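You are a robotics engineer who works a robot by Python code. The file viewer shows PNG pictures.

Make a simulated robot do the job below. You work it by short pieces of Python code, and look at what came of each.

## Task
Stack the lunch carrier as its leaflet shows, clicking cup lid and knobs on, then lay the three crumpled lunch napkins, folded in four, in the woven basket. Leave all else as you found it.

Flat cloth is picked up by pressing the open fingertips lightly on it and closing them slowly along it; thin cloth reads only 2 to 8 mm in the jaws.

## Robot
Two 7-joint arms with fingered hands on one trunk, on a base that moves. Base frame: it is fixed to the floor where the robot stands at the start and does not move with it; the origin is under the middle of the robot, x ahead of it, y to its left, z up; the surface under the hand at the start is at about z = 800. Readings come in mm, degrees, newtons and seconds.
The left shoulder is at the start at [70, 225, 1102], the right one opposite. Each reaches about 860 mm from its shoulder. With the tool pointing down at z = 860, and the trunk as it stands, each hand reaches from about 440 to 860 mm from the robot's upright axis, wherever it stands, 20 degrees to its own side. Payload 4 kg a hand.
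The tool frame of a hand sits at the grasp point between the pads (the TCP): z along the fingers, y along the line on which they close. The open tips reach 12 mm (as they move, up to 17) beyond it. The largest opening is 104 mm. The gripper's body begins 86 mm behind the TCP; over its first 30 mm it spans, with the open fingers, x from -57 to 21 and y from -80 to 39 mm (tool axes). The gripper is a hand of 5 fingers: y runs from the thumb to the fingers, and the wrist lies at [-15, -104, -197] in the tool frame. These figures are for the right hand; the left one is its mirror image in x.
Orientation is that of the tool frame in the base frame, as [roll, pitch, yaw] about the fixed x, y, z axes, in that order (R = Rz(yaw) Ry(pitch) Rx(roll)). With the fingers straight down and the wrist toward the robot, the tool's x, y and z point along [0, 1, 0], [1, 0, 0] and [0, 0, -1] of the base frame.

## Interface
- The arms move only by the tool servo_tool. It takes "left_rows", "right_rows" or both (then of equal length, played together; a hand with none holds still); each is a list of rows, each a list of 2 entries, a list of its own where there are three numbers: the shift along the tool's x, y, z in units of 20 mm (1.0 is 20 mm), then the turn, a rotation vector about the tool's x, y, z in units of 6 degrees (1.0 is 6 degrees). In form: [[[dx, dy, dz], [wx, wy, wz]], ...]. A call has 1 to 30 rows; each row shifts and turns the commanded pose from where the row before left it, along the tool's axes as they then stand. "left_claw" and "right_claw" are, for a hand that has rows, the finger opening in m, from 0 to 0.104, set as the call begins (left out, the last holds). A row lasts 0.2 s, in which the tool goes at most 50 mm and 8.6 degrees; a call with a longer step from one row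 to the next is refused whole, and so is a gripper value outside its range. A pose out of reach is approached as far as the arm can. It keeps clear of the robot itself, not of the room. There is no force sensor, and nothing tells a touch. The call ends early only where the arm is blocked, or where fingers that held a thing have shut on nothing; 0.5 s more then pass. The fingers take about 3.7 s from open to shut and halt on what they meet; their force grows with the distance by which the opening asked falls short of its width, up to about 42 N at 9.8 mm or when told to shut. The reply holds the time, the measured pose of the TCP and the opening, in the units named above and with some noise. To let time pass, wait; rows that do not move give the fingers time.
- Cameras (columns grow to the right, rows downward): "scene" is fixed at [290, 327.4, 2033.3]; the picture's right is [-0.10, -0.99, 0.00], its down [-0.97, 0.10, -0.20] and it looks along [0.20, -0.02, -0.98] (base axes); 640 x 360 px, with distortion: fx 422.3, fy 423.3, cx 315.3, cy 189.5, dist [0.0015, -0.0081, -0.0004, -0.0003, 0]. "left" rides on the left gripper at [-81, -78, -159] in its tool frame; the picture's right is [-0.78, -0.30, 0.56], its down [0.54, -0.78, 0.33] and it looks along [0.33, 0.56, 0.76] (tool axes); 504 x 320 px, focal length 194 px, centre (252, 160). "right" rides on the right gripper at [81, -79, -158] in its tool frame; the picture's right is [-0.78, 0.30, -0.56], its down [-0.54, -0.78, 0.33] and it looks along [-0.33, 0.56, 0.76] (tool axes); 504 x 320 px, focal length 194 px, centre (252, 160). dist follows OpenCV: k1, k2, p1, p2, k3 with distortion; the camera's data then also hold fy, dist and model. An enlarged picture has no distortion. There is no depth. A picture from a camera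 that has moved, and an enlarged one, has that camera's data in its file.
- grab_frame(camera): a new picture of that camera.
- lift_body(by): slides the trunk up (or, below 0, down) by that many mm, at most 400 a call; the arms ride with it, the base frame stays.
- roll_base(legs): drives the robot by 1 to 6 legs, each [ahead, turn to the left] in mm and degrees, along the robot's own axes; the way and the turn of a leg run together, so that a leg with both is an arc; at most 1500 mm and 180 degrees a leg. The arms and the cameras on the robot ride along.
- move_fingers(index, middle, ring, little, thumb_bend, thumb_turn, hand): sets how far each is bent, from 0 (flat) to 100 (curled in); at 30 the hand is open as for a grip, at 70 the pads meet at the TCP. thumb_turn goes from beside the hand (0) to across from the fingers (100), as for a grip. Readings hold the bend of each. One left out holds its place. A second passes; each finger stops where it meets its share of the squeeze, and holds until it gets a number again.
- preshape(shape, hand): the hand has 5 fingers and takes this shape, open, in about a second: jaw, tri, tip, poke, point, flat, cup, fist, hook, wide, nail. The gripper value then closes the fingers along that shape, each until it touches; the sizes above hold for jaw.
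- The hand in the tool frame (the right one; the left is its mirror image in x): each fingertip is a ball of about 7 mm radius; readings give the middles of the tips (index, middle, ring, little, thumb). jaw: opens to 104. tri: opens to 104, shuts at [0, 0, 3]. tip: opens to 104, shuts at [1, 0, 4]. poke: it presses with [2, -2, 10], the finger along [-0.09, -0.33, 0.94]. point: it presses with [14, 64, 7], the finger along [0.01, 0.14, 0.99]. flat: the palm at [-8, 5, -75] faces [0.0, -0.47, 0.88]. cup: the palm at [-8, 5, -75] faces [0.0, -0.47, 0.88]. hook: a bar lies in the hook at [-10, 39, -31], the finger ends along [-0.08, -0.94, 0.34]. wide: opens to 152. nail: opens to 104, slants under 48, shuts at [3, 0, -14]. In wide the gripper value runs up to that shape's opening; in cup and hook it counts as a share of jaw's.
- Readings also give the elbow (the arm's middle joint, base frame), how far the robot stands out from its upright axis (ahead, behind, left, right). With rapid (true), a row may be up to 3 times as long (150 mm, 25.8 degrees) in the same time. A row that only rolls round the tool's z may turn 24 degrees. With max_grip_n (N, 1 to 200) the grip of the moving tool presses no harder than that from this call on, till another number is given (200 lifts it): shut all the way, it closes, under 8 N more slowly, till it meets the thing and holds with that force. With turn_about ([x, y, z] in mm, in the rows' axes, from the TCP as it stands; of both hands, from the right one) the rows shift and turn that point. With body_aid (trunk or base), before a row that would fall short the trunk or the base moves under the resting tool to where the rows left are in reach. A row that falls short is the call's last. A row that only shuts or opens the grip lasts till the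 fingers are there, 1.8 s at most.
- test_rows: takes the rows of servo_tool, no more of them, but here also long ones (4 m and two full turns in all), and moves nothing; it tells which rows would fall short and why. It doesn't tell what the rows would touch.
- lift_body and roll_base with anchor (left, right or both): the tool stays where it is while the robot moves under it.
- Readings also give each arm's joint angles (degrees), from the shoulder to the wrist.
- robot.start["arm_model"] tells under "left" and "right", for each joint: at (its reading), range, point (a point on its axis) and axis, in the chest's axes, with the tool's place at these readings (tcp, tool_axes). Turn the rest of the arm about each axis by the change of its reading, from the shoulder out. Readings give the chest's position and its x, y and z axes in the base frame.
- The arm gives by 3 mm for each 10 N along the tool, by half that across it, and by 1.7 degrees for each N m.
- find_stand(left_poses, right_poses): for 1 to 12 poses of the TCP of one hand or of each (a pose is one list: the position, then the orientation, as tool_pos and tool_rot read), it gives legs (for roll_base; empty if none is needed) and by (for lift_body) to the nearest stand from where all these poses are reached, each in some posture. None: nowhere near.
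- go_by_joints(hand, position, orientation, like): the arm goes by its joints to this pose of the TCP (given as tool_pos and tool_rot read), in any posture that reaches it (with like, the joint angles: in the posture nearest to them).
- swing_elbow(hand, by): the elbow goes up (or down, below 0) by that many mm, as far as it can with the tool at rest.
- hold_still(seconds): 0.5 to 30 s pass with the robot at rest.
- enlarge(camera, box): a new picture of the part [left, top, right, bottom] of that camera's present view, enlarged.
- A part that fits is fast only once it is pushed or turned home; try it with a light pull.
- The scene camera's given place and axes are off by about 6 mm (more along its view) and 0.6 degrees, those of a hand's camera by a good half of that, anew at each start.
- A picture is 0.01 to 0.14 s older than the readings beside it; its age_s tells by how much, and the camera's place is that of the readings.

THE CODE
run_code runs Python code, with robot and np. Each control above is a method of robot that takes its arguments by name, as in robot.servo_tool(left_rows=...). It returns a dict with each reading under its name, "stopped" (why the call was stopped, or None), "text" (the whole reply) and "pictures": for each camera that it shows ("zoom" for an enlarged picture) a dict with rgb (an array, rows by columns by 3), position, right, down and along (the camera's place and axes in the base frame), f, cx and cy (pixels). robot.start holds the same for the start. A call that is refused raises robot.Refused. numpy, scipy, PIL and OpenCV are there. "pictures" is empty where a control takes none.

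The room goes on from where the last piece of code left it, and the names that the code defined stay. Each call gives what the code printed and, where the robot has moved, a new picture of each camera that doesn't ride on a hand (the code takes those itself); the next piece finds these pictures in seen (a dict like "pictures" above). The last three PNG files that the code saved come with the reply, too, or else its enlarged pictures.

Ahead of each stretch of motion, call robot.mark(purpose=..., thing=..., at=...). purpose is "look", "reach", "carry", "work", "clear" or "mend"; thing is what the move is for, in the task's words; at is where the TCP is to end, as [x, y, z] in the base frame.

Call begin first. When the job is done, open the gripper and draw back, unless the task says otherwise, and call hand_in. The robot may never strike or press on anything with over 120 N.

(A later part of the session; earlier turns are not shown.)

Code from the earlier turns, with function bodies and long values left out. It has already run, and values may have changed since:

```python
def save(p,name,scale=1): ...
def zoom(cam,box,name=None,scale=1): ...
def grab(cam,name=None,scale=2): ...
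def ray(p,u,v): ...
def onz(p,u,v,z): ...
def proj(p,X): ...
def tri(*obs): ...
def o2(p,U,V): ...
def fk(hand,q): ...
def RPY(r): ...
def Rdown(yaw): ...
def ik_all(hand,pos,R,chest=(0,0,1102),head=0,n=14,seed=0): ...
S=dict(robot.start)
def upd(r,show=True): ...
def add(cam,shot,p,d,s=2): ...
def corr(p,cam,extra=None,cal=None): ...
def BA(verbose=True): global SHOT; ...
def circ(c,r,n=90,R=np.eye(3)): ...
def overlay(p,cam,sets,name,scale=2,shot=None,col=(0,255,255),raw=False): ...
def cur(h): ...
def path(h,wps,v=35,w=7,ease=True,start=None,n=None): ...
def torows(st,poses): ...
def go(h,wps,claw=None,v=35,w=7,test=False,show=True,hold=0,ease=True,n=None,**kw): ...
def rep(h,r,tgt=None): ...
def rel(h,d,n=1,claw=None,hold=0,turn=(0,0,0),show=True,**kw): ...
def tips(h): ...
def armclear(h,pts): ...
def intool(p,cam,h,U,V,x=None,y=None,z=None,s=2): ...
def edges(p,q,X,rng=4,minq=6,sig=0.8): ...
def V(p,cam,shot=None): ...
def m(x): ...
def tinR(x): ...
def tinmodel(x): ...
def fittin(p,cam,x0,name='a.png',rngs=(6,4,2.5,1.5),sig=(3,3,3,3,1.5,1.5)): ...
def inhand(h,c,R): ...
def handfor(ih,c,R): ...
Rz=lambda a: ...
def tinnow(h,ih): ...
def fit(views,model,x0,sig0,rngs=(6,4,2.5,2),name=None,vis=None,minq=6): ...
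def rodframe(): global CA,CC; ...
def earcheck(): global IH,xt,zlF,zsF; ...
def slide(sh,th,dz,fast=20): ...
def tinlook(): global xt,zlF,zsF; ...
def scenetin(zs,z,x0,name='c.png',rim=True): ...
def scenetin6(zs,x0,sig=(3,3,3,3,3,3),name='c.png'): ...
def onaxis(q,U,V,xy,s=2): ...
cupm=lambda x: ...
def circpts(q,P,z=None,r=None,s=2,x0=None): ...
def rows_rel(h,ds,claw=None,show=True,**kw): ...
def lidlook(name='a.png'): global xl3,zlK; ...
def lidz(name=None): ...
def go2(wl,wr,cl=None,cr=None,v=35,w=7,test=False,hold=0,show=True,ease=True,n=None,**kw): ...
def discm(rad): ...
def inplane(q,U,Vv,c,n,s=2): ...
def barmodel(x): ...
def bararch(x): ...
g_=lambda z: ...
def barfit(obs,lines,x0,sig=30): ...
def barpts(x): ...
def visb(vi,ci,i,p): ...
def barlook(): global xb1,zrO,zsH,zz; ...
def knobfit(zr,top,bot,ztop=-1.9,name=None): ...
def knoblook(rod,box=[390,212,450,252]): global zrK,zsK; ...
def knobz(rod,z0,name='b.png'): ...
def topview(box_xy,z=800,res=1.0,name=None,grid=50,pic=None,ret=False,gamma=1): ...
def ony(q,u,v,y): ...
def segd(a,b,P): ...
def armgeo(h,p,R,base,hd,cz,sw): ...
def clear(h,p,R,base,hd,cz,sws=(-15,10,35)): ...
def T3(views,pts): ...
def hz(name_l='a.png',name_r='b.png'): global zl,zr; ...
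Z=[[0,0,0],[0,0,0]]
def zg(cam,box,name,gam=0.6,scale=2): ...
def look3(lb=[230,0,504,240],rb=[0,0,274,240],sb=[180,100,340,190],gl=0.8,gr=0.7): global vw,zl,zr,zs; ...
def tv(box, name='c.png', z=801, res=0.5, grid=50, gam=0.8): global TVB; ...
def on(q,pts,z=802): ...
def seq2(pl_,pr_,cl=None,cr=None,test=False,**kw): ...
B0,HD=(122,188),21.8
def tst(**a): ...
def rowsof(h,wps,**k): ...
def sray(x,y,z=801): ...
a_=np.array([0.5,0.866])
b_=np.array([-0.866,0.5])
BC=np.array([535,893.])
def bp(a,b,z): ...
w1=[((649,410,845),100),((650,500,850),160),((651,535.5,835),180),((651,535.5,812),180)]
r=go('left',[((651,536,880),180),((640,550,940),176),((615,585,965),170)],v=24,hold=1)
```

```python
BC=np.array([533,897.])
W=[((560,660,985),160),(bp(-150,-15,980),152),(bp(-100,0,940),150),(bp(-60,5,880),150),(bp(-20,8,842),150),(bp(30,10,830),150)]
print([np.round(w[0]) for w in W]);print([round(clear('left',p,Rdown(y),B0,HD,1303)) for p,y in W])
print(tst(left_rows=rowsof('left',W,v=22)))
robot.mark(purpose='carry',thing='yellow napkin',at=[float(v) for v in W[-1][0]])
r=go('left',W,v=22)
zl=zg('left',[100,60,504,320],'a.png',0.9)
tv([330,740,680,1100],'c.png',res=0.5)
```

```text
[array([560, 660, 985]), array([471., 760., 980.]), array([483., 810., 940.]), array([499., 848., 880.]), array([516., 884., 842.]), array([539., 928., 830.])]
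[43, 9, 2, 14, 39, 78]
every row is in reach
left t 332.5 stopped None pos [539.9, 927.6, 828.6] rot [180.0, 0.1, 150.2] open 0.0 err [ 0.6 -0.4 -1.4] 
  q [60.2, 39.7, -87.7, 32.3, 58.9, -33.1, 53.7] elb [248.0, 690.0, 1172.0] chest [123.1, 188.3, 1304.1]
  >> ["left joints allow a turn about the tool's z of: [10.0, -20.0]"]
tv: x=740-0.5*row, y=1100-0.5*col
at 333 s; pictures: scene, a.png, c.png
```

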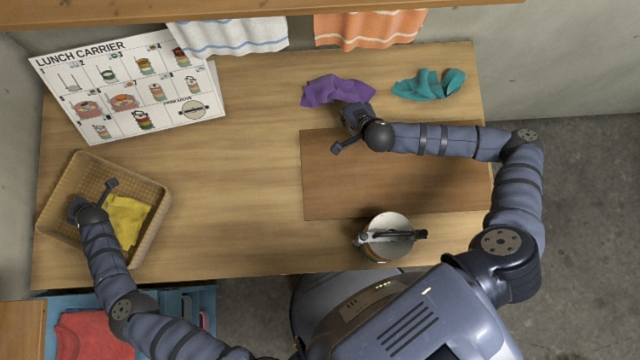

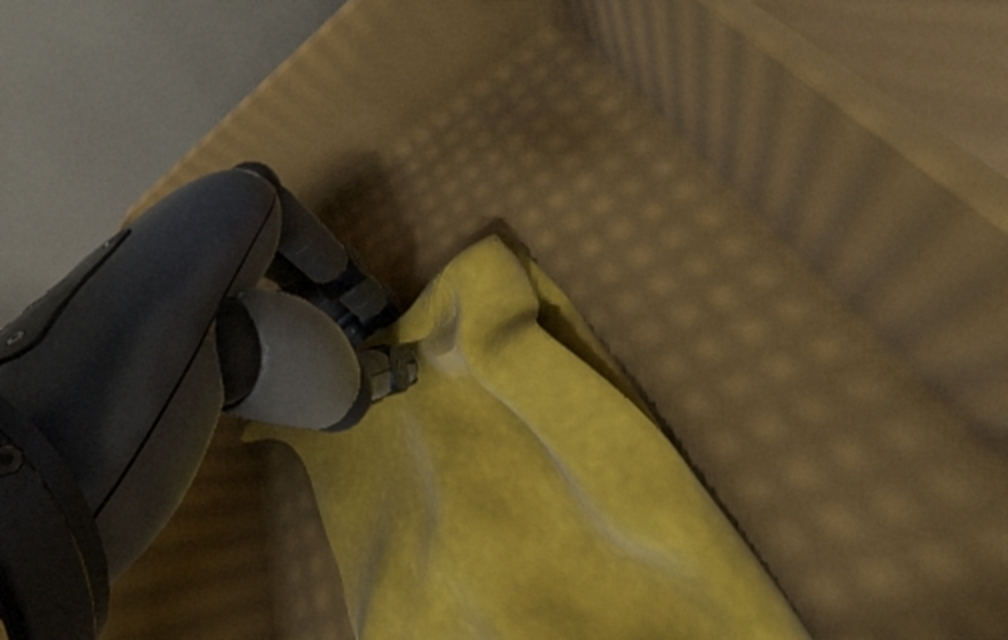

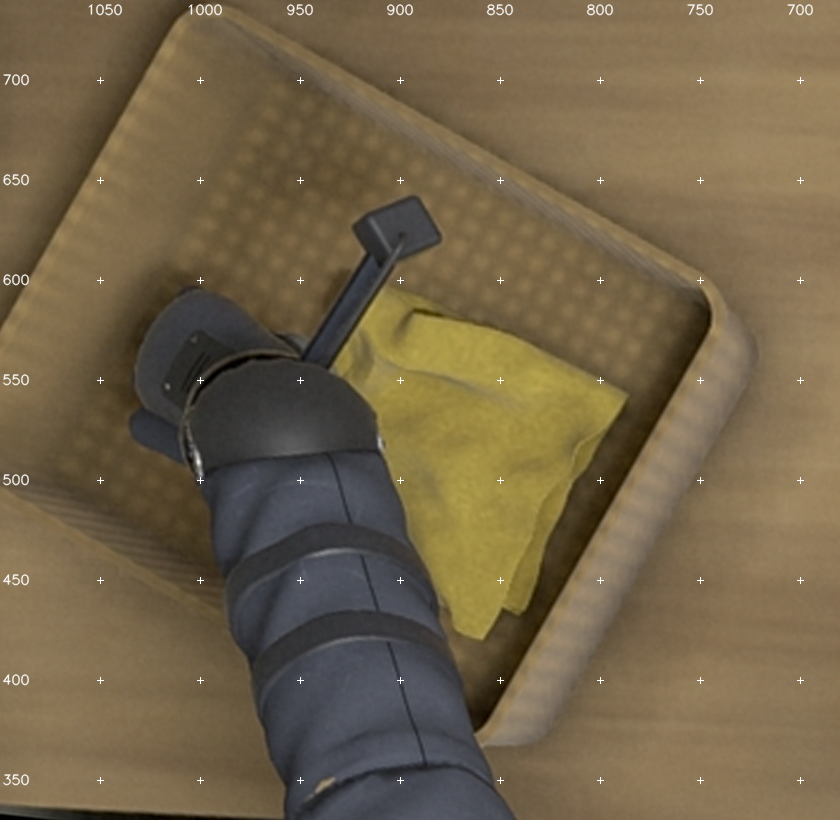

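```python
robot.mark(purpose='clear',thing='yellow napkin',at=[580,620,960])
p0=(np.array(bp(33,10,827)),Rdown(150))
PL=[p0]*5+path('left',[(bp(36,10,860),150),(bp(10,0,925),148),(bp(-100,-40,945),140),((580,620,950),110)],v=35,start=p0)
r=robot.servo_tool(left_rows=torows(cur('left'),PL),left_claw=0.050);upd(r)
tv([330,740,680,1100],'c.png',res=0.5)
zs=zg('scene',[60,170,167,260],'a.png',0.9)
pl=grab('left','b.png')
```

```text
stopped None t 336.7
left [579.4, 619.2, 950.6] [180.0, -0.2, 110.1] open 49.5 q [71.8, 51.5, -93.5, 100.9, 40.4, -54.7, 65.4] elb [208.0, 729.0, 1234.0]
right [680.0, 185.7, 905.7] [-179.7, 0.1, 105.2] open 28.1 q [41.5, 48.6, -67.0, 110.8, 21.8, -71.4, 70.2] elb [506.0, -155.0, 1135.0]
tv: x=740-0.5*row, y=1100-0.5*col
at 337 s; pictures: scene, c.png, a.png, b.png
```

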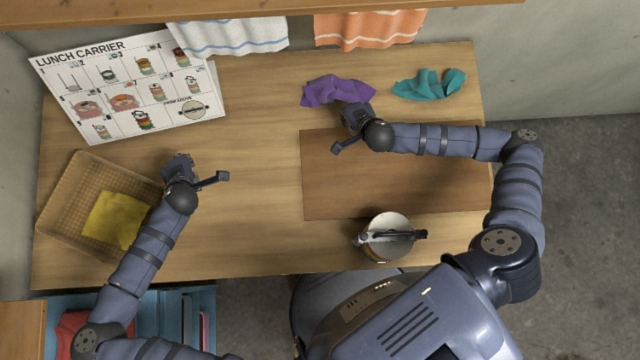

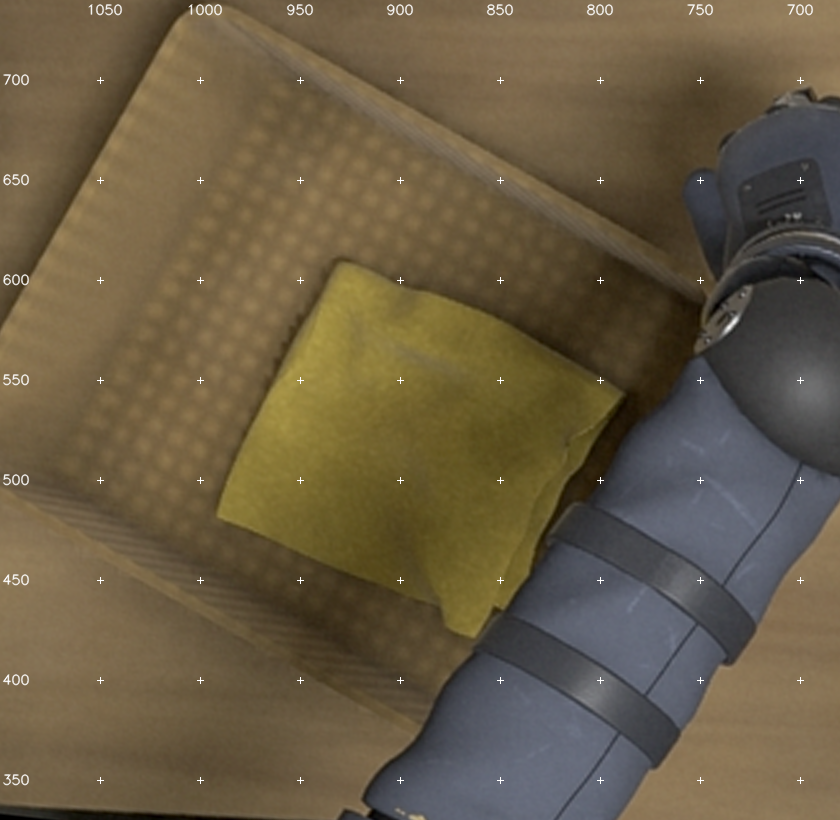

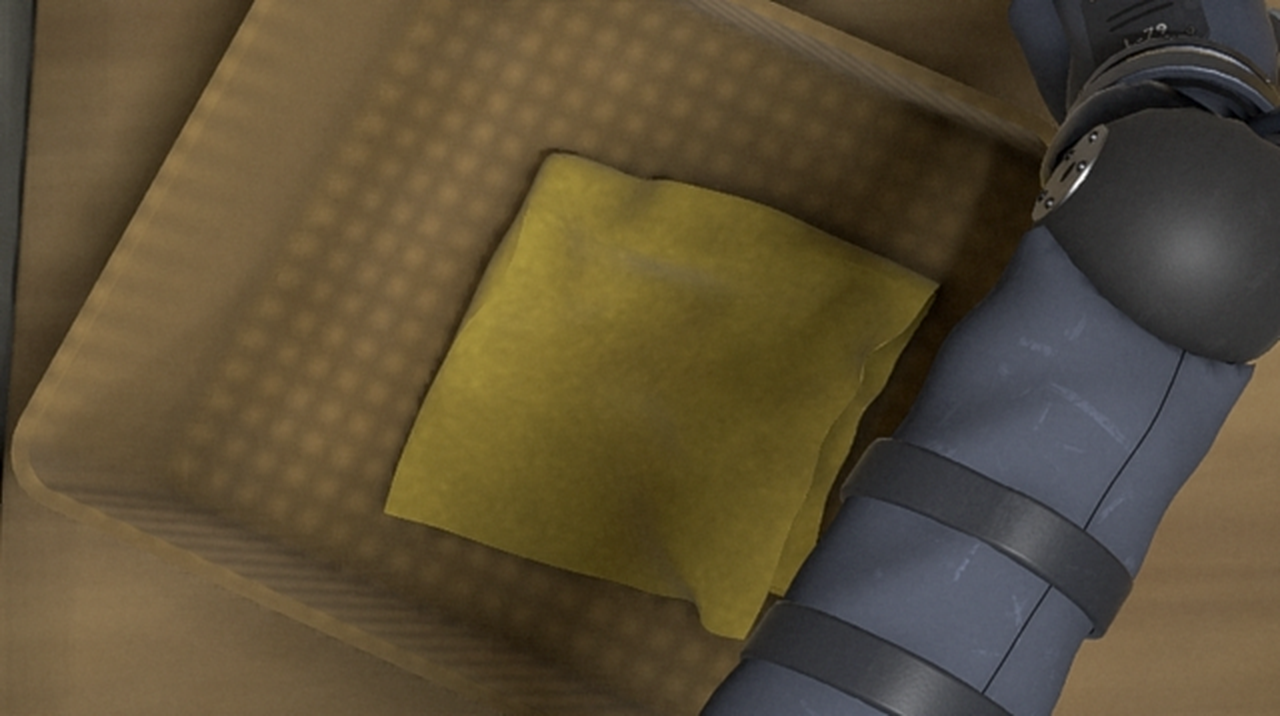

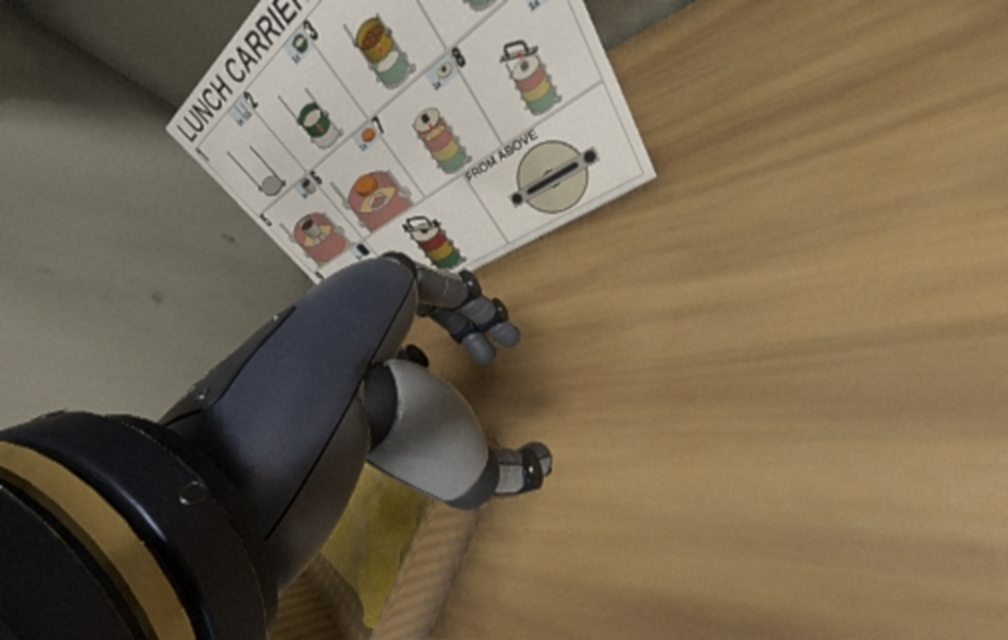

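```python
zr=zg('right',[190,75,305,200],'b.png',0.6)
zl=zg('left',[400,0,504,66],'a.png',0.7)
zs=zg('scene',[295,66,380,114],'c.png',0.6)
```

```text
at 337 s; pictures: b.png, a.png, c.png
```

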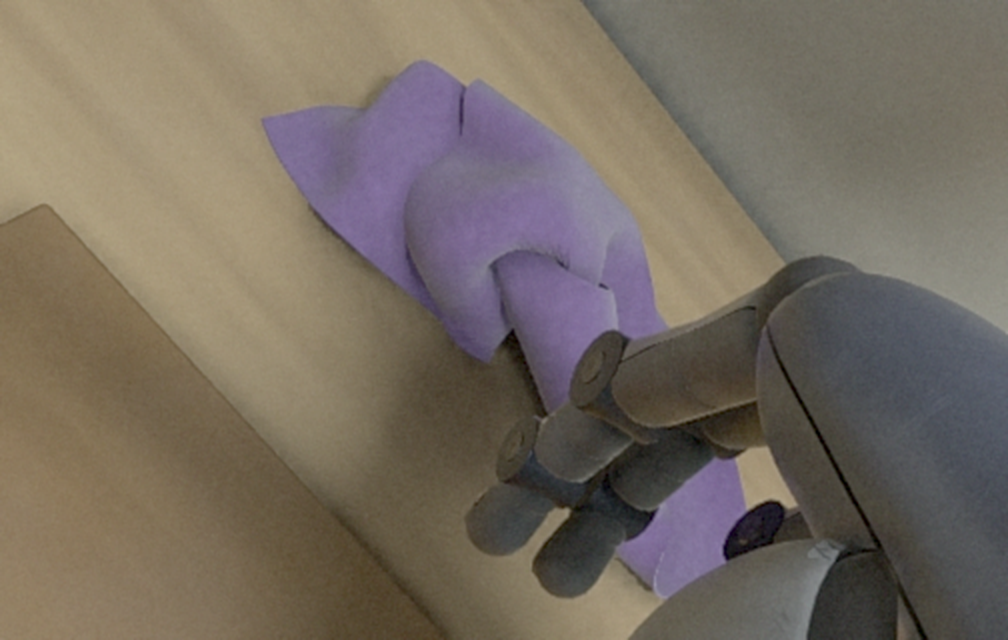

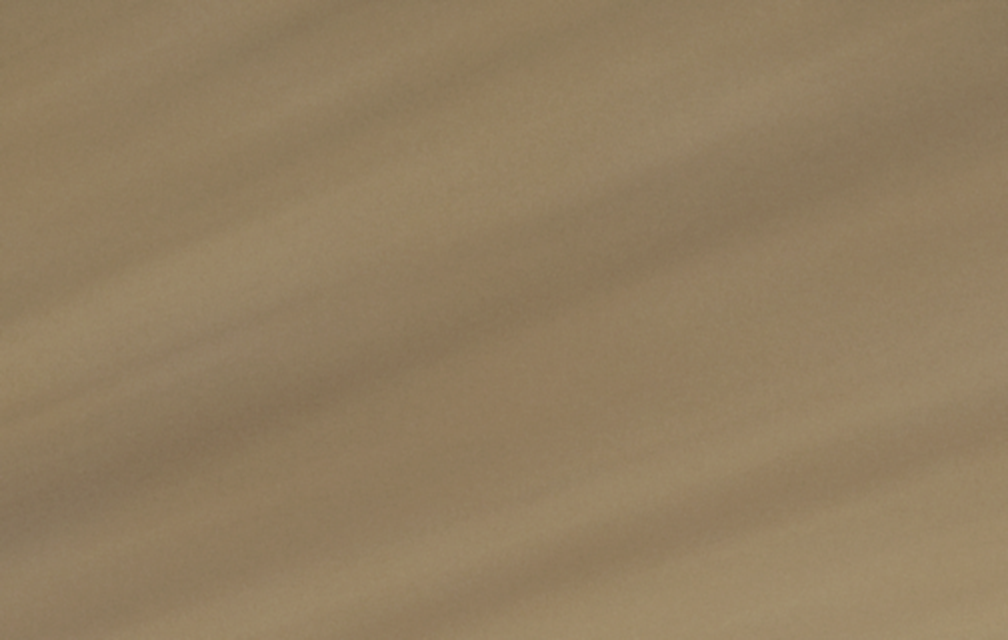

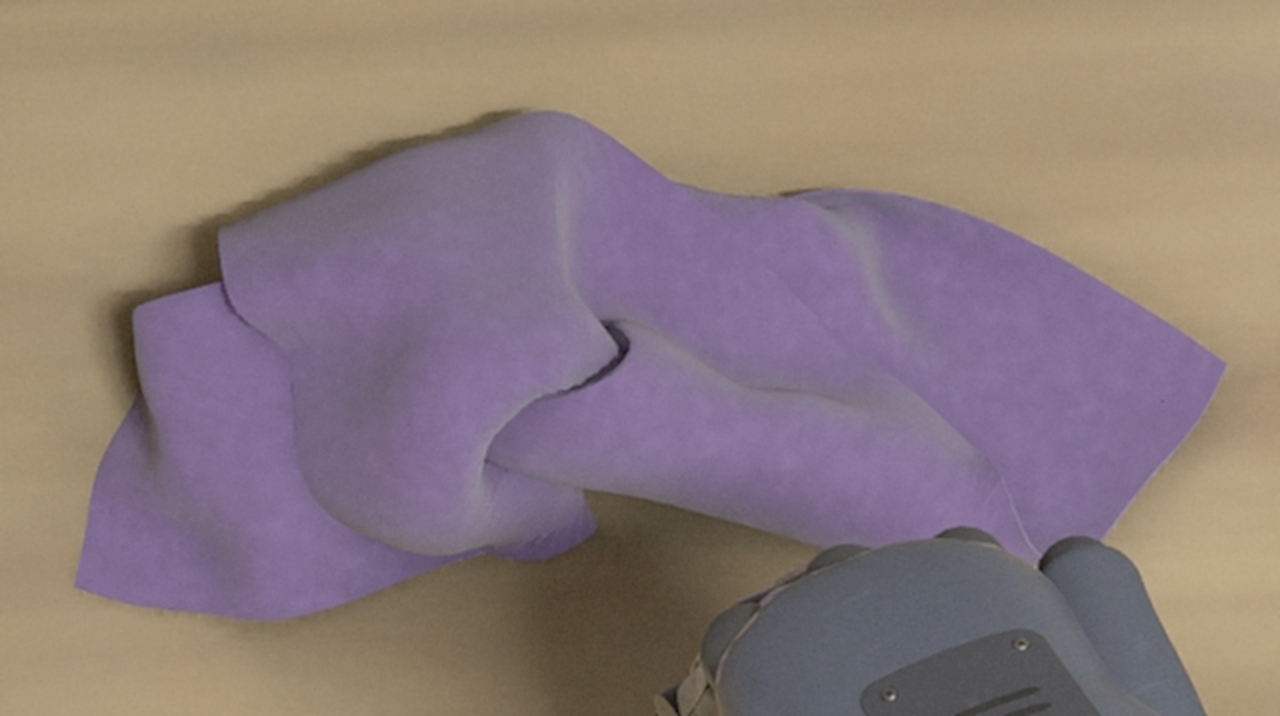

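```python
print(on(corr(zs,'scene'),[(1226,364),(1100,283),(1170,455)],801))
W=[((760,130,880),135),((825,100,850),162),((833,98,832),165)]
print(tst(right_rows=rowsof('right',W+[((833,98,811),165)],v=30)))
robot.mark(purpose='reach',thing='purple napkin',at=[833,98,832])
r=go('right',W,v=30,w=8,claw=24)
zr=zg('right',[150,120,340,240],'b.png',0.6)
print(tips('right'))
```

```text
[array([829.5,  74.7]), array([850.5,  98.3]), array([810.7,  89.1])]
every row is in reach
right t 339.3 stopped None pos [832.9, 97.6, 832.6] rot [-180.0, 0.0, 164.9] open 23.4 err [-0.1 -0.4  0.6] 
  q [52.6, 38.6, -64.4, 40.8, 108.7, -51.9, -73.6] elb [545.0, -92.0, 1147.0] chest [122.8, 188.2, 1303.7]
  >> ["right joints allow a turn about the tool's z of: [20.0, -10.0]"]
[[830.8 117.3 828.6]
 [846.  114.6 828.3]
 [855.   84.2 887.1]
 [866.3  79.7 894. ]
 [827.9  78.7 829.3]]
at 339 s; pictures: scene, b.png
```

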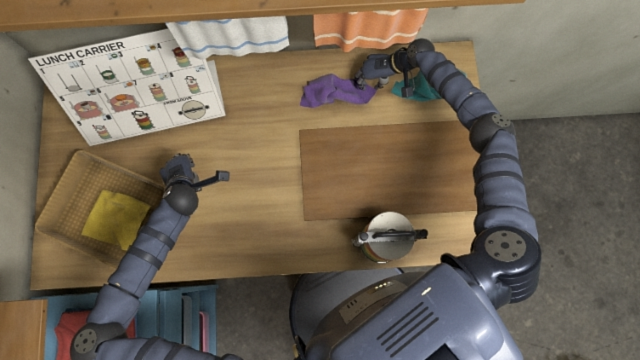

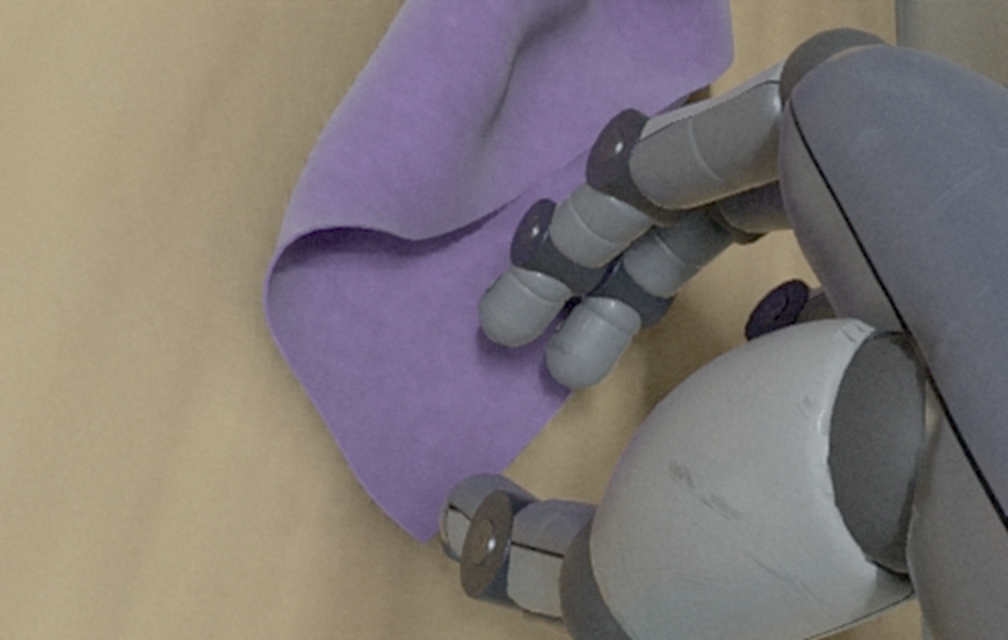

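```python
P=on(corr(zr,'right'),[(425,543),(570,395),(350,465),(420,242)],801.5);print(P)
c0=np.array([833,98.])+(P[0]-np.array([829.5,74.7]))+np.array([1.0,0.5]);print(c0)
robot.mark(purpose='work',thing='purple napkin',at=[float(c0[0]),float(c0[1]),811])
r=go('right',[((c0[0],c0[1],811),165)],v=10)
r=robot.servo_tool(right_rows=[Z]*4,right_claw=0.0,max_grip_n=14);upd(r)
print(S['right_fingertips'])
robot.mark(purpose='carry',thing='purple napkin',at=[815,115,850])
r=go('right',[((815,115,850),160)],v=18)
zr=zg('right',[150,120,340,240],'b.png',0.6)
```

```text
[array([831.3,  76.5]), array([863.2, 114.1]), array([813. ,  88.3]), array([820.7, 138.7])]
[835.8 100.3]
right t 340.6 stopped None pos [835.6, 100.6, 812.8] rot [180.0, 0.1, 164.8] open 23.8 err [-0.2  0.3  1.8] 
  q [52.4, 34.0, -62.7, 32.4, 109.5, -52.5, -79.1] elb [548.0, -68.0, 1138.0] chest [121.8, 188.5, 1303.8]
  >> ["right joints allow a turn about the tool's z of: [20.0, 0.0]"]
stopped None t 343.3
left [578.4, 619.7, 950.9] [179.9, -0.2, 110.1] open 49.5 q [71.8, 51.6, -93.5, 101.0, 40.4, -54.6, 65.5] elb [208.0, 729.0, 1234.0]
right [836.7, 100.2, 813.4] [-180.0, 0.3, 164.8] open 0.0 q [52.5, 34.1, -62.7, 32.5, 109.5, -52.4, -79.0] elb [548.0, -68.0, 1139.0]
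[[8.7, 0.9, 3.1], [-6.8, 5.0, 4.8], [-25.1, -6.2, -65.2], [-36.9, -6.3, -70.1], [-0.4, -3.5, 3.5]]
right t 344.8 stopped None pos [814.3, 115.4, 847.4] rot [-179.9, 0.0, 160.4] open 0.0 err [-0.7  0.4 -2.6] 
  q [52.6, 44.7, -70.1, 56.3, 104.8, -44.1, -57.1] elb [538.0, -124.0, 1159.0] chest [123.0, 188.4, 1303.7]
  >> ["right joints allow a turn about the tool's z of: [10.0, -30.0]"]
at 345 s; pictures: scene, b.png
```

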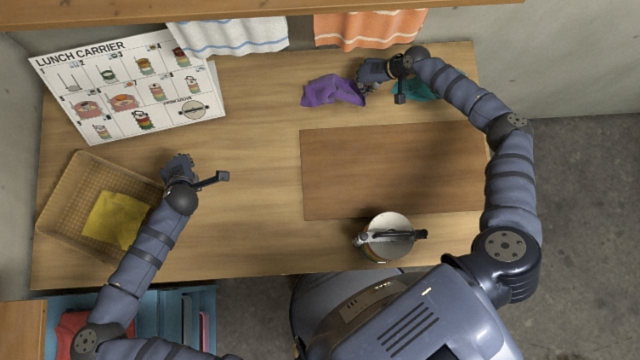

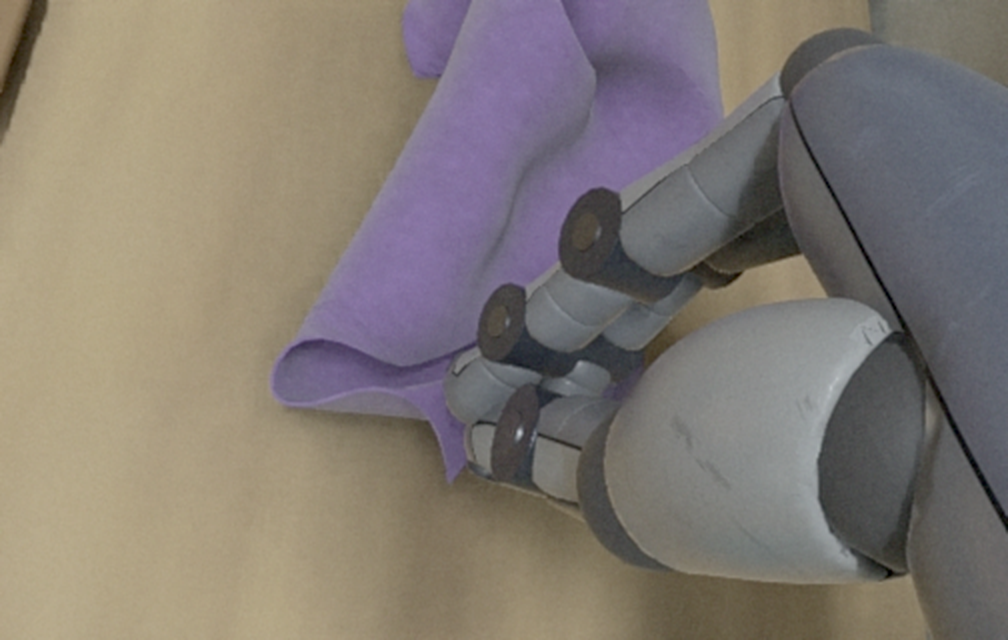

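```python
W=[((765,170,885),152),((685,275,1015),143),((625,400,1150),137),((605,450,1205),135)]
print(tst(right_rows=rowsof('right',W,v=35)))
robot.mark(purpose='carry',thing='purple napkin',at=[605,450,1205])
r=go('right',W,v=35,hold=3)
pl=grab('left','a.png');pr=grab('right','b.png');zs=zg('scene',[190,100,340,190],'c.png',0.7)
```

```text
every row is in reach
right t 348.9 stopped None pos [606.0, 449.8, 1205.6] rot [-180.0, 0.1, 134.8] open 0.0 err [ 1.  -0.2  0.6] 
  q [90.2, 13.0, -72.7, 95.0, 60.5, -86.8, 55.2] elb [594.0, 74.0, 1310.0] chest [122.9, 188.5, 1303.0]
  >> ["right joints allow a turn about the tool's z of: [100.0, -130.0]"]
at 350 s; pictures: scene, a.png, b.png, c.png
```

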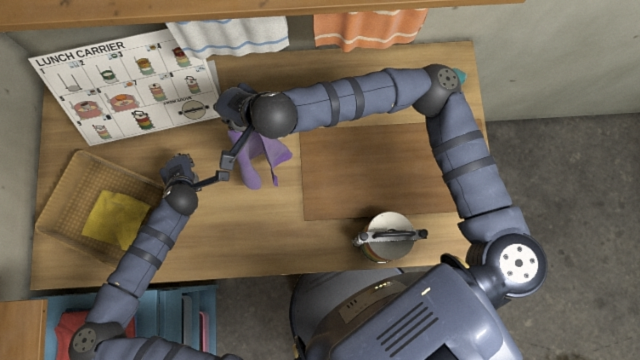

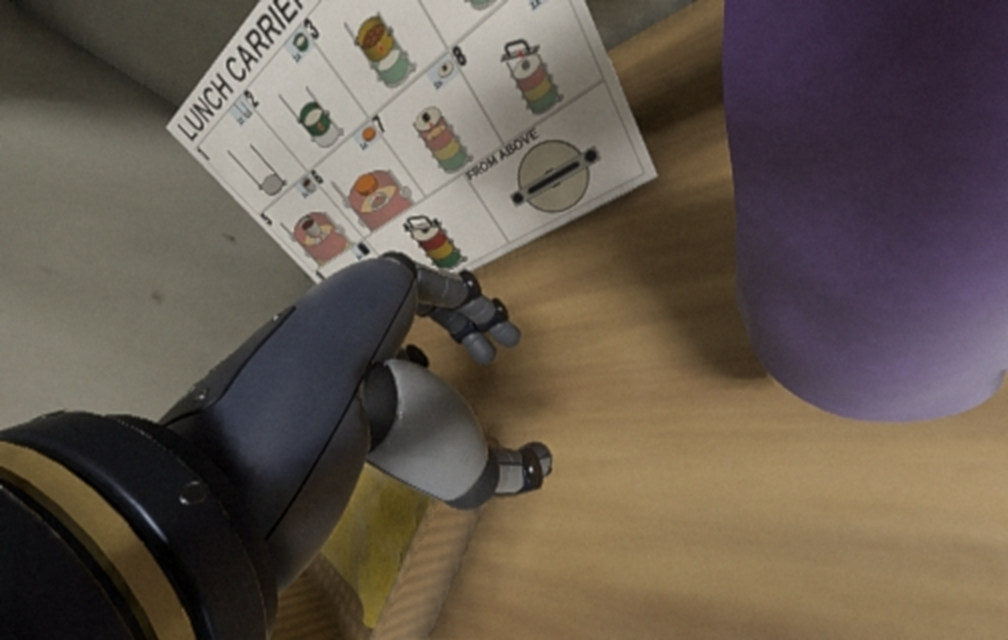

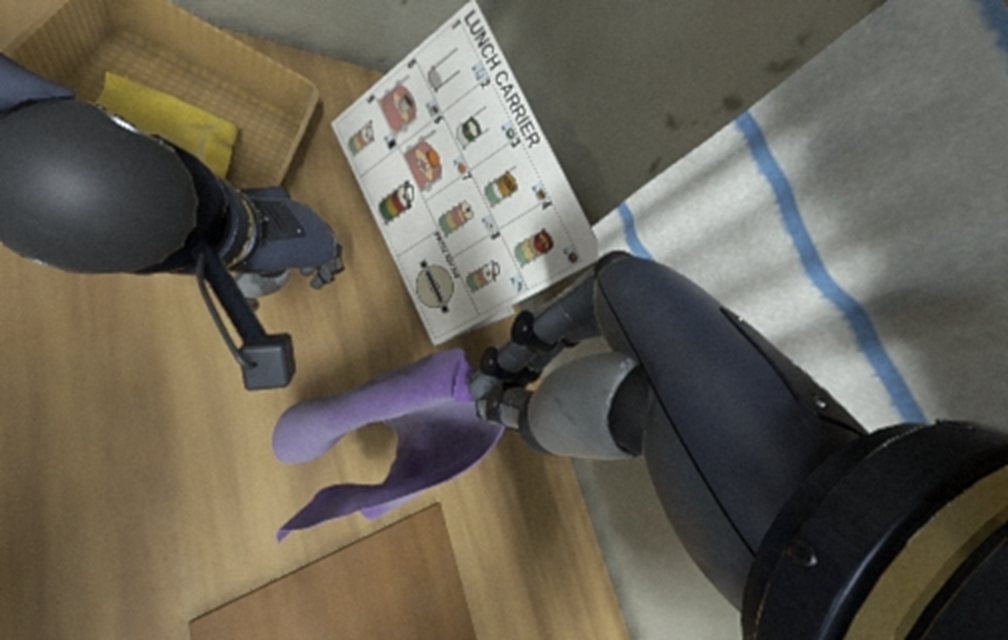

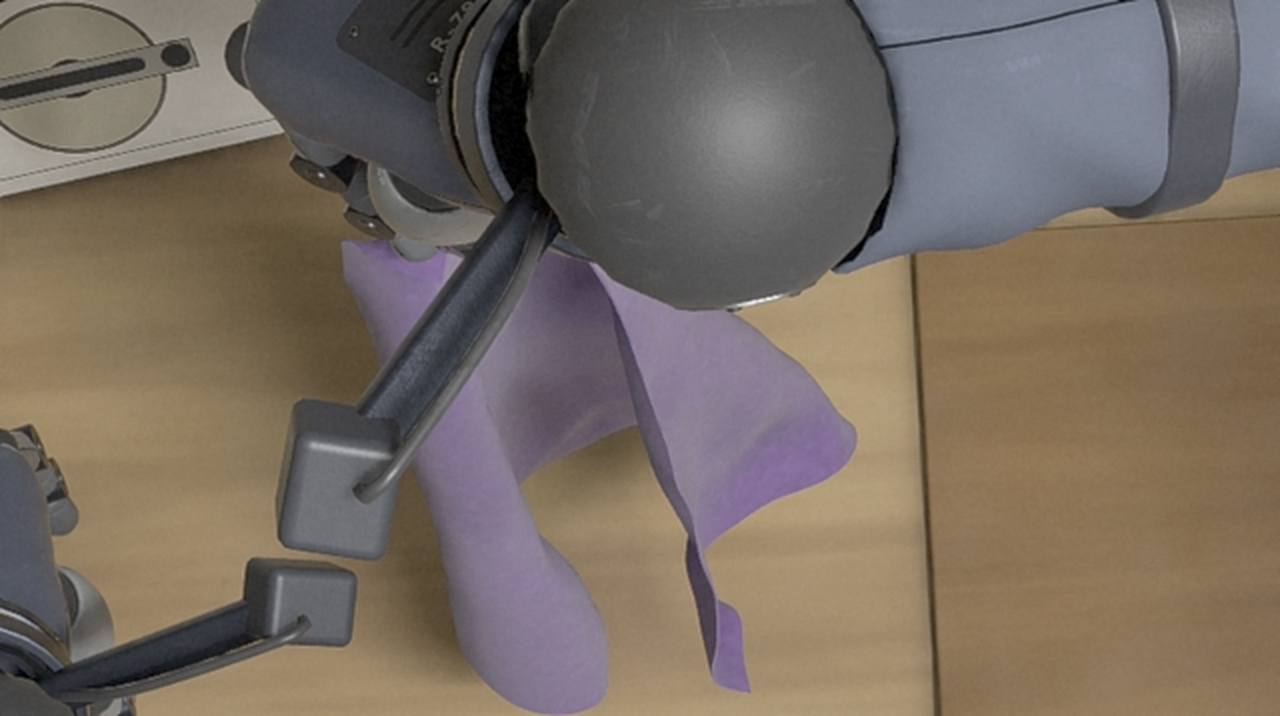

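```python
zr=zg('right',[120,160,270,290],'b.png',0.7)
zs=zg('scene',[220,125,310,200],'c.png',0.7)
```

```text
at 352 s; pictures: b.png, c.png
```

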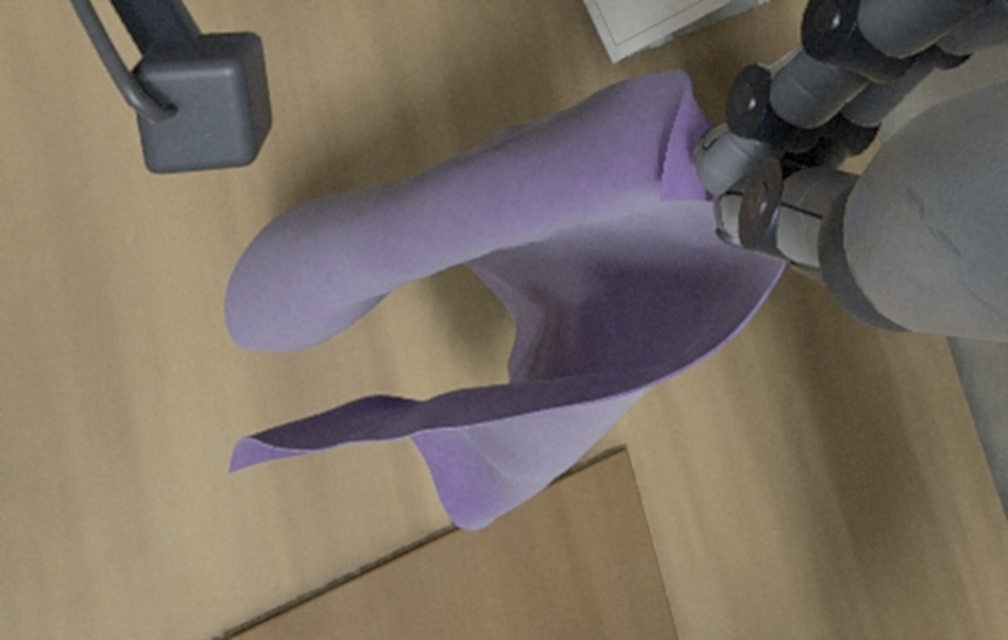

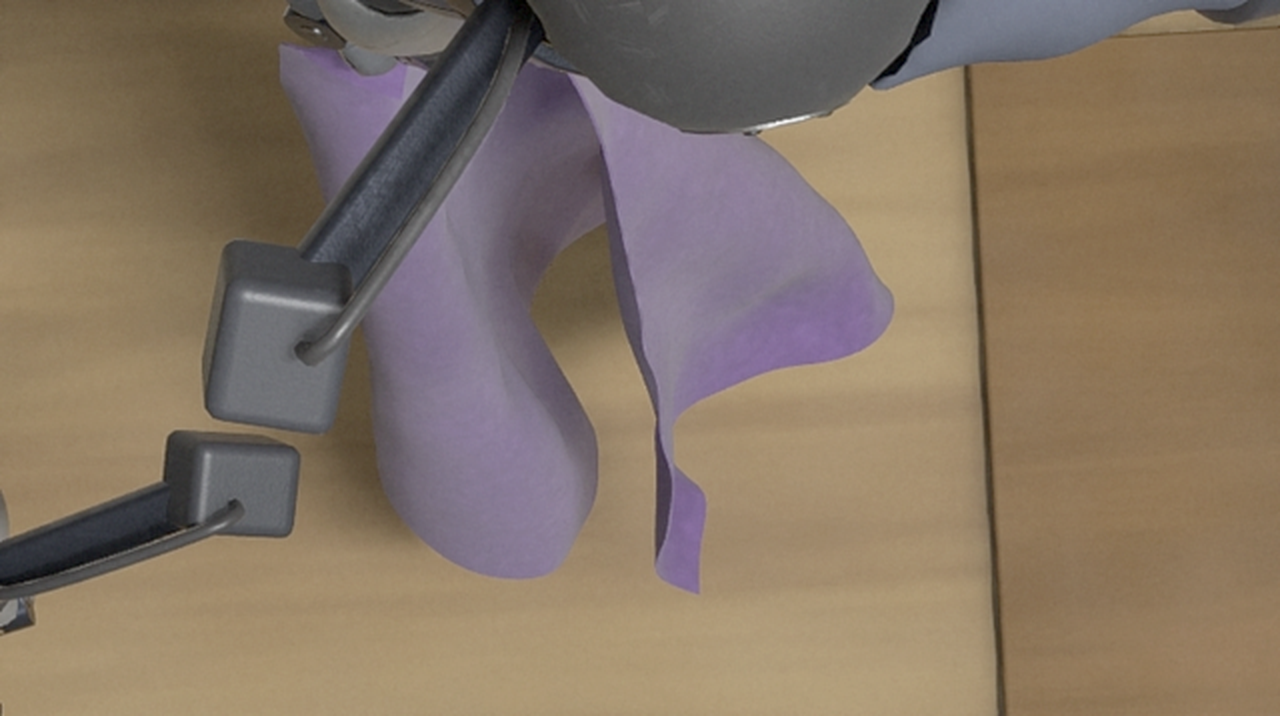

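```python
v2=[corr(zr,'right'),corr(zs,'scene')]
for n,p in dict(corner=[(229,472),(699,595)],bend=[(245,437),(657,570)],fl=[(475,528),(890,310)],left=[(228,300),(500,577)],top=[(685,72),(280,47)]).items(): print(n,T3(v2,p))
zr=zg('right',[120,160,270,290],'b.png',0.7)
zs=zg('scene',[220,125,310,200],'c.png',0.7)
```

```text
corner (array([529.2, 418.5, 938.5]), [0.92, 0.92])
bend (array([535.3, 428.4, 948.7]), [1.07, 1.07])
fl (array([605. , 358.7, 933. ]), [0.29, 0.29])
left (array([546. , 477.1, 910.7]), [0.22, 0.22])
top (array([ 604.3,  478. , 1191.4]), [0.17, 0.17])
at 355 s; pictures: b.png, c.png
```

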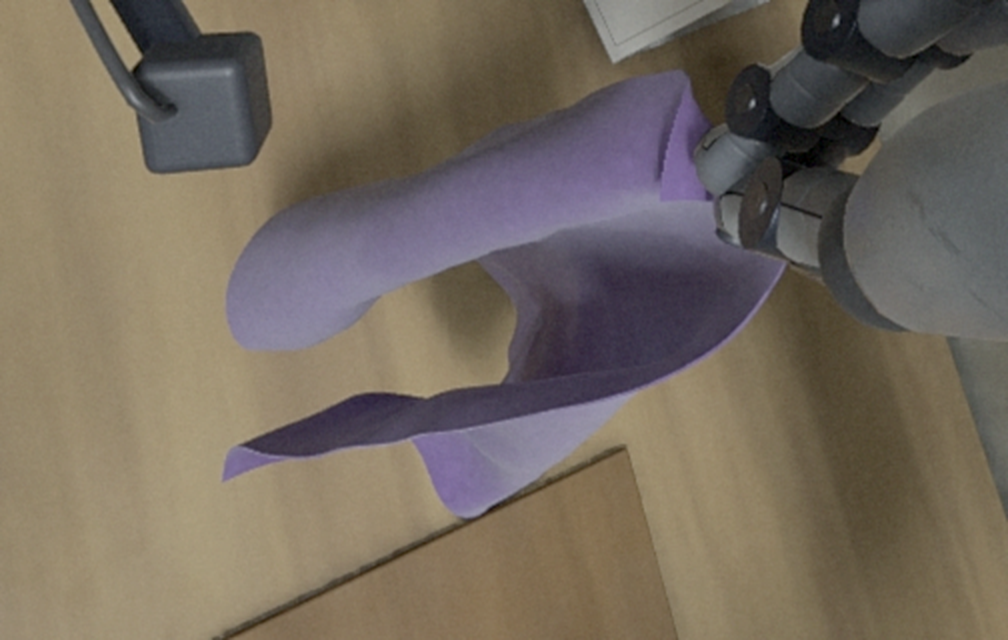

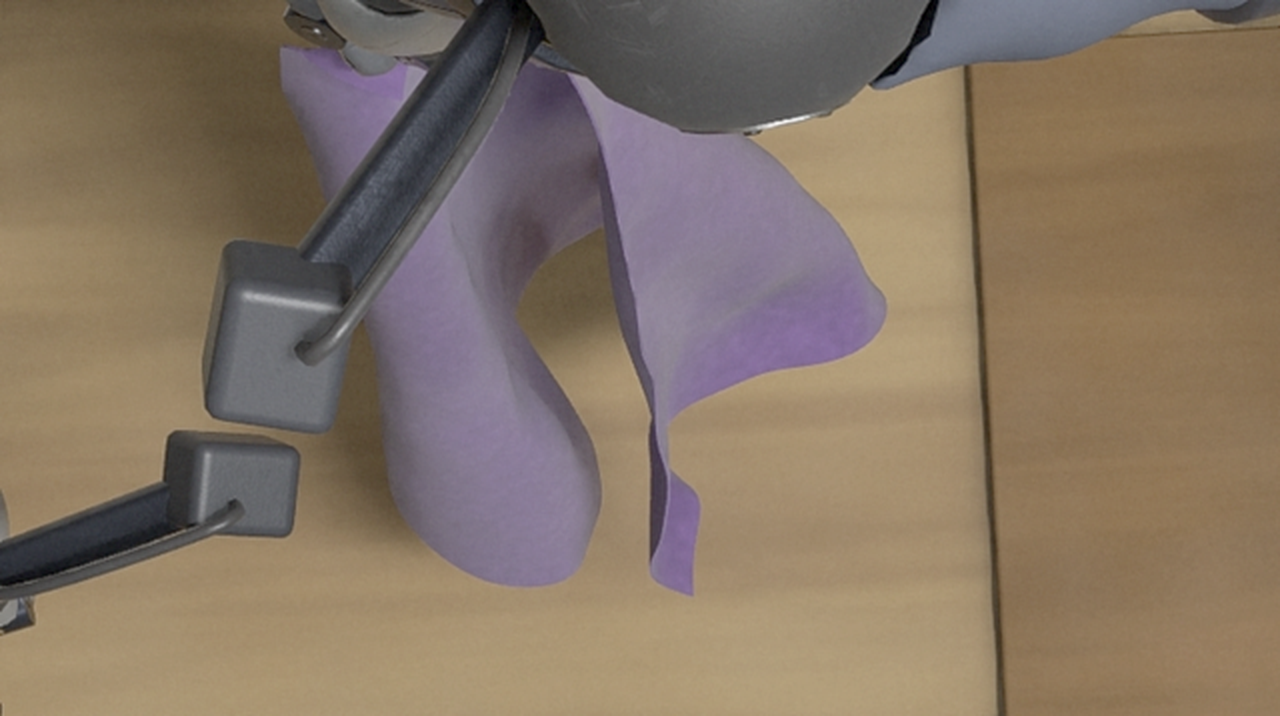

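```python
print(S['left_tool_pos'],S['left_tool_rot'],S['right_tool_pos'],S['right_tool_rot'],S['clock'])
def Rshake(h,pitch=0):
    c,s=np.cos(np.radians(h)),np.sin(np.radians(h));cp,sp=np.cos(np.radians(pitch)),np.sin(np.radians(pitch))
    z=np.array([c*cp,s*cp,-sp]);y=np.array([-s,c,0]);x=np.cross(y,z)
    return np.stack([x,y,z],1)
PIN=np.array([606,450.])
for h,dy in [(0,0),(0,70),(-20,0),(-30,0),(-30,50),(-45,0)]:
    rot=Rz(h)[:2,:2]; cxy=PIN+np.array([0,dy])+rot@np.array([-63,-25.])
    for pit in (0,15):
        R=Rshake(h,pit); p=np.array([cxy[0],cxy[1],950]); pre=p-R[:,2]*55
        mid=((500,560,950),None)
        rows=rowsof('left',[(pre,R),(p,R)],v=40,w=8)
        sol=[s for s in ik_all('left',p,R,chest=(122.5,188.3,1303),head=21.8,n=5) if s[0]<2]
        print(h,dy,pit,np.round(p),'wrist',np.round(p+R@np.array([15,-104,-197])),len(rows),tst(left_rows=rows)[:130],[(round(s[1]),np.round(s[3]).astype(int).tolist()) for s in sol[:1]])
```

```text
[579.1, 619.9, 950.3] [179.9, -0.2, 110.1] [606.0, 449.8, 1205.6] [-180.0, 0.1, 134.8] 348.9
0 0 0 [543. 425. 950.] wrist [346. 321. 935.] 17 left hand would fall short: row 14, 15 (row 14: joint 7 at its end (1 is at the shoulder); short by 2.0 mm and 6.0 degrees; anothe [(26, [50, 404, 978])]
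0 0 15 [543. 425. 950.] wrist [349. 321. 986.] 16 every row is in reach [(17, [46, 388, 980])]
0 70 0 [543. 495. 950.] wrist [346. 391. 935.] 17 left hand would fall short: row 14, 15 (row 14: joint 7 at its end (1 is at the shoulder); short by 1.0 mm and 6.0 degrees; anothe [(31, [42, 435, 979])]
0 70 15 [543. 495. 950.] wrist [349. 391. 986.] 16 every row is in reach [(22, [38, 382, 982])]
-20 0 0 [538. 448. 950.] wrist [318. 418. 935.] 16 every row is in reach [(40, [23, 501, 992])]
-20 0 15 [538. 448. 950.] wrist [320. 417. 986.] 14 every row is in reach [(25, [10, 390, 988])]
-30 0 0 [539. 460. 950.] wrist [316. 468. 935.] 15 every row is in reach [(40, [24, 546, 1007])]
-30 0 15 [539. 460. 950.] wrist [319. 467. 986.] 14 every row is in reach [(31, [8, 447, 987])]
-30 50 0 [539. 510. 950.] wrist [316. 518. 935.] 15 every row is in reach [(42, [12, 503, 996])]
-30 50 15 [539. 510. 950.] wrist [319. 517. 986.] 14 every row is in reach [(32, [10, 479, 991])]
-45 0 0 [544. 477. 950.] wrist [331. 543. 935.] 15 every row is in reach [(46, [42, 603, 1032])]
-45 0 15 [544. 477. 950.] wrist [333. 541. 986.] 13 every row is in reach [(36, [24, 561, 1014])]
at 355 s; pictures: scene
```

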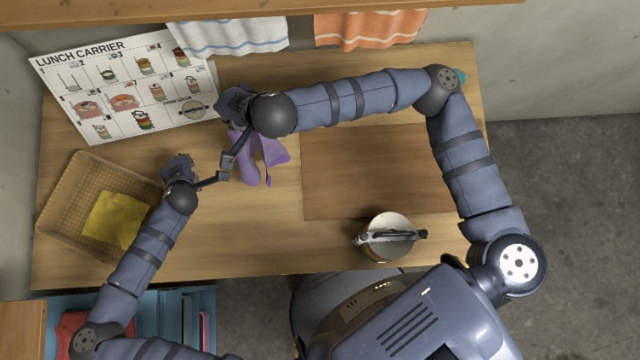

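```python
robot.mark(purpose='reach',thing='purple napkin',at=[485,492,955])
R1=Rshake(-30,5)
PL=path('left',[((485,492,953),R1)],v=30,w=7.5)
# bend the path away from the cloth
n=len(PL);PL=[(p+np.array([-25,20,0])*np.sin(np.pi*(i+1)/n),R) for i,(p,R) in enumerate(PL)]
PR=path('right',[((606,450,1205),105)],n=n-2)
print(len(PL),len(PR));seq2(PL,PR,test=True)
r=seq2(PL,PR,cl=28)
zl=zg('left',[200,60,440,260],'a.png',0.7)
zr=zg('right',[120,140,270,290],'b.png',0.7)
zs=zg('scene',[200,125,310,215],'c.png',0.7)
```

```text
14 12
every row is in reach
left fingertips at the last pose, as now bent (base frame): [[505.0, 519.0, 962.0], [503.0, 519.0, 944.0], [432.0, 515.0, 933.0], [424.0, 518.0, 923.0], [470.0, 463.0, 953.0]]
right fingertips at the last pose, as now bent (base frame): [[605.0, 459.0, 1202.0], [613.0, 444.0, 1200.0], [609.0, 424.0, 1270.0], [611.0, 412.0, 1276.0], [602.0, 449.0, 1201.0]]
stopped None t 359.1
left [485.1, 492.7, 954.3] [-176.6, 84.9, 153.0] open 26.9 q [-26.8, 11.4, -5.5, 112.8, -72.8, 5.6, 167.1] elb [-38.0, 434.0, 1005.0]
right [606.7, 449.5, 1204.9] [-179.9, -0.2, 105.0] open 0.0 q [96.4, 6.4, -80.1, 90.8, 59.1, -99.6, 85.6] elb [582.0, 110.0, 1344.0]
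at 360 s; pictures: scene, a.png, b.png, c.png
```

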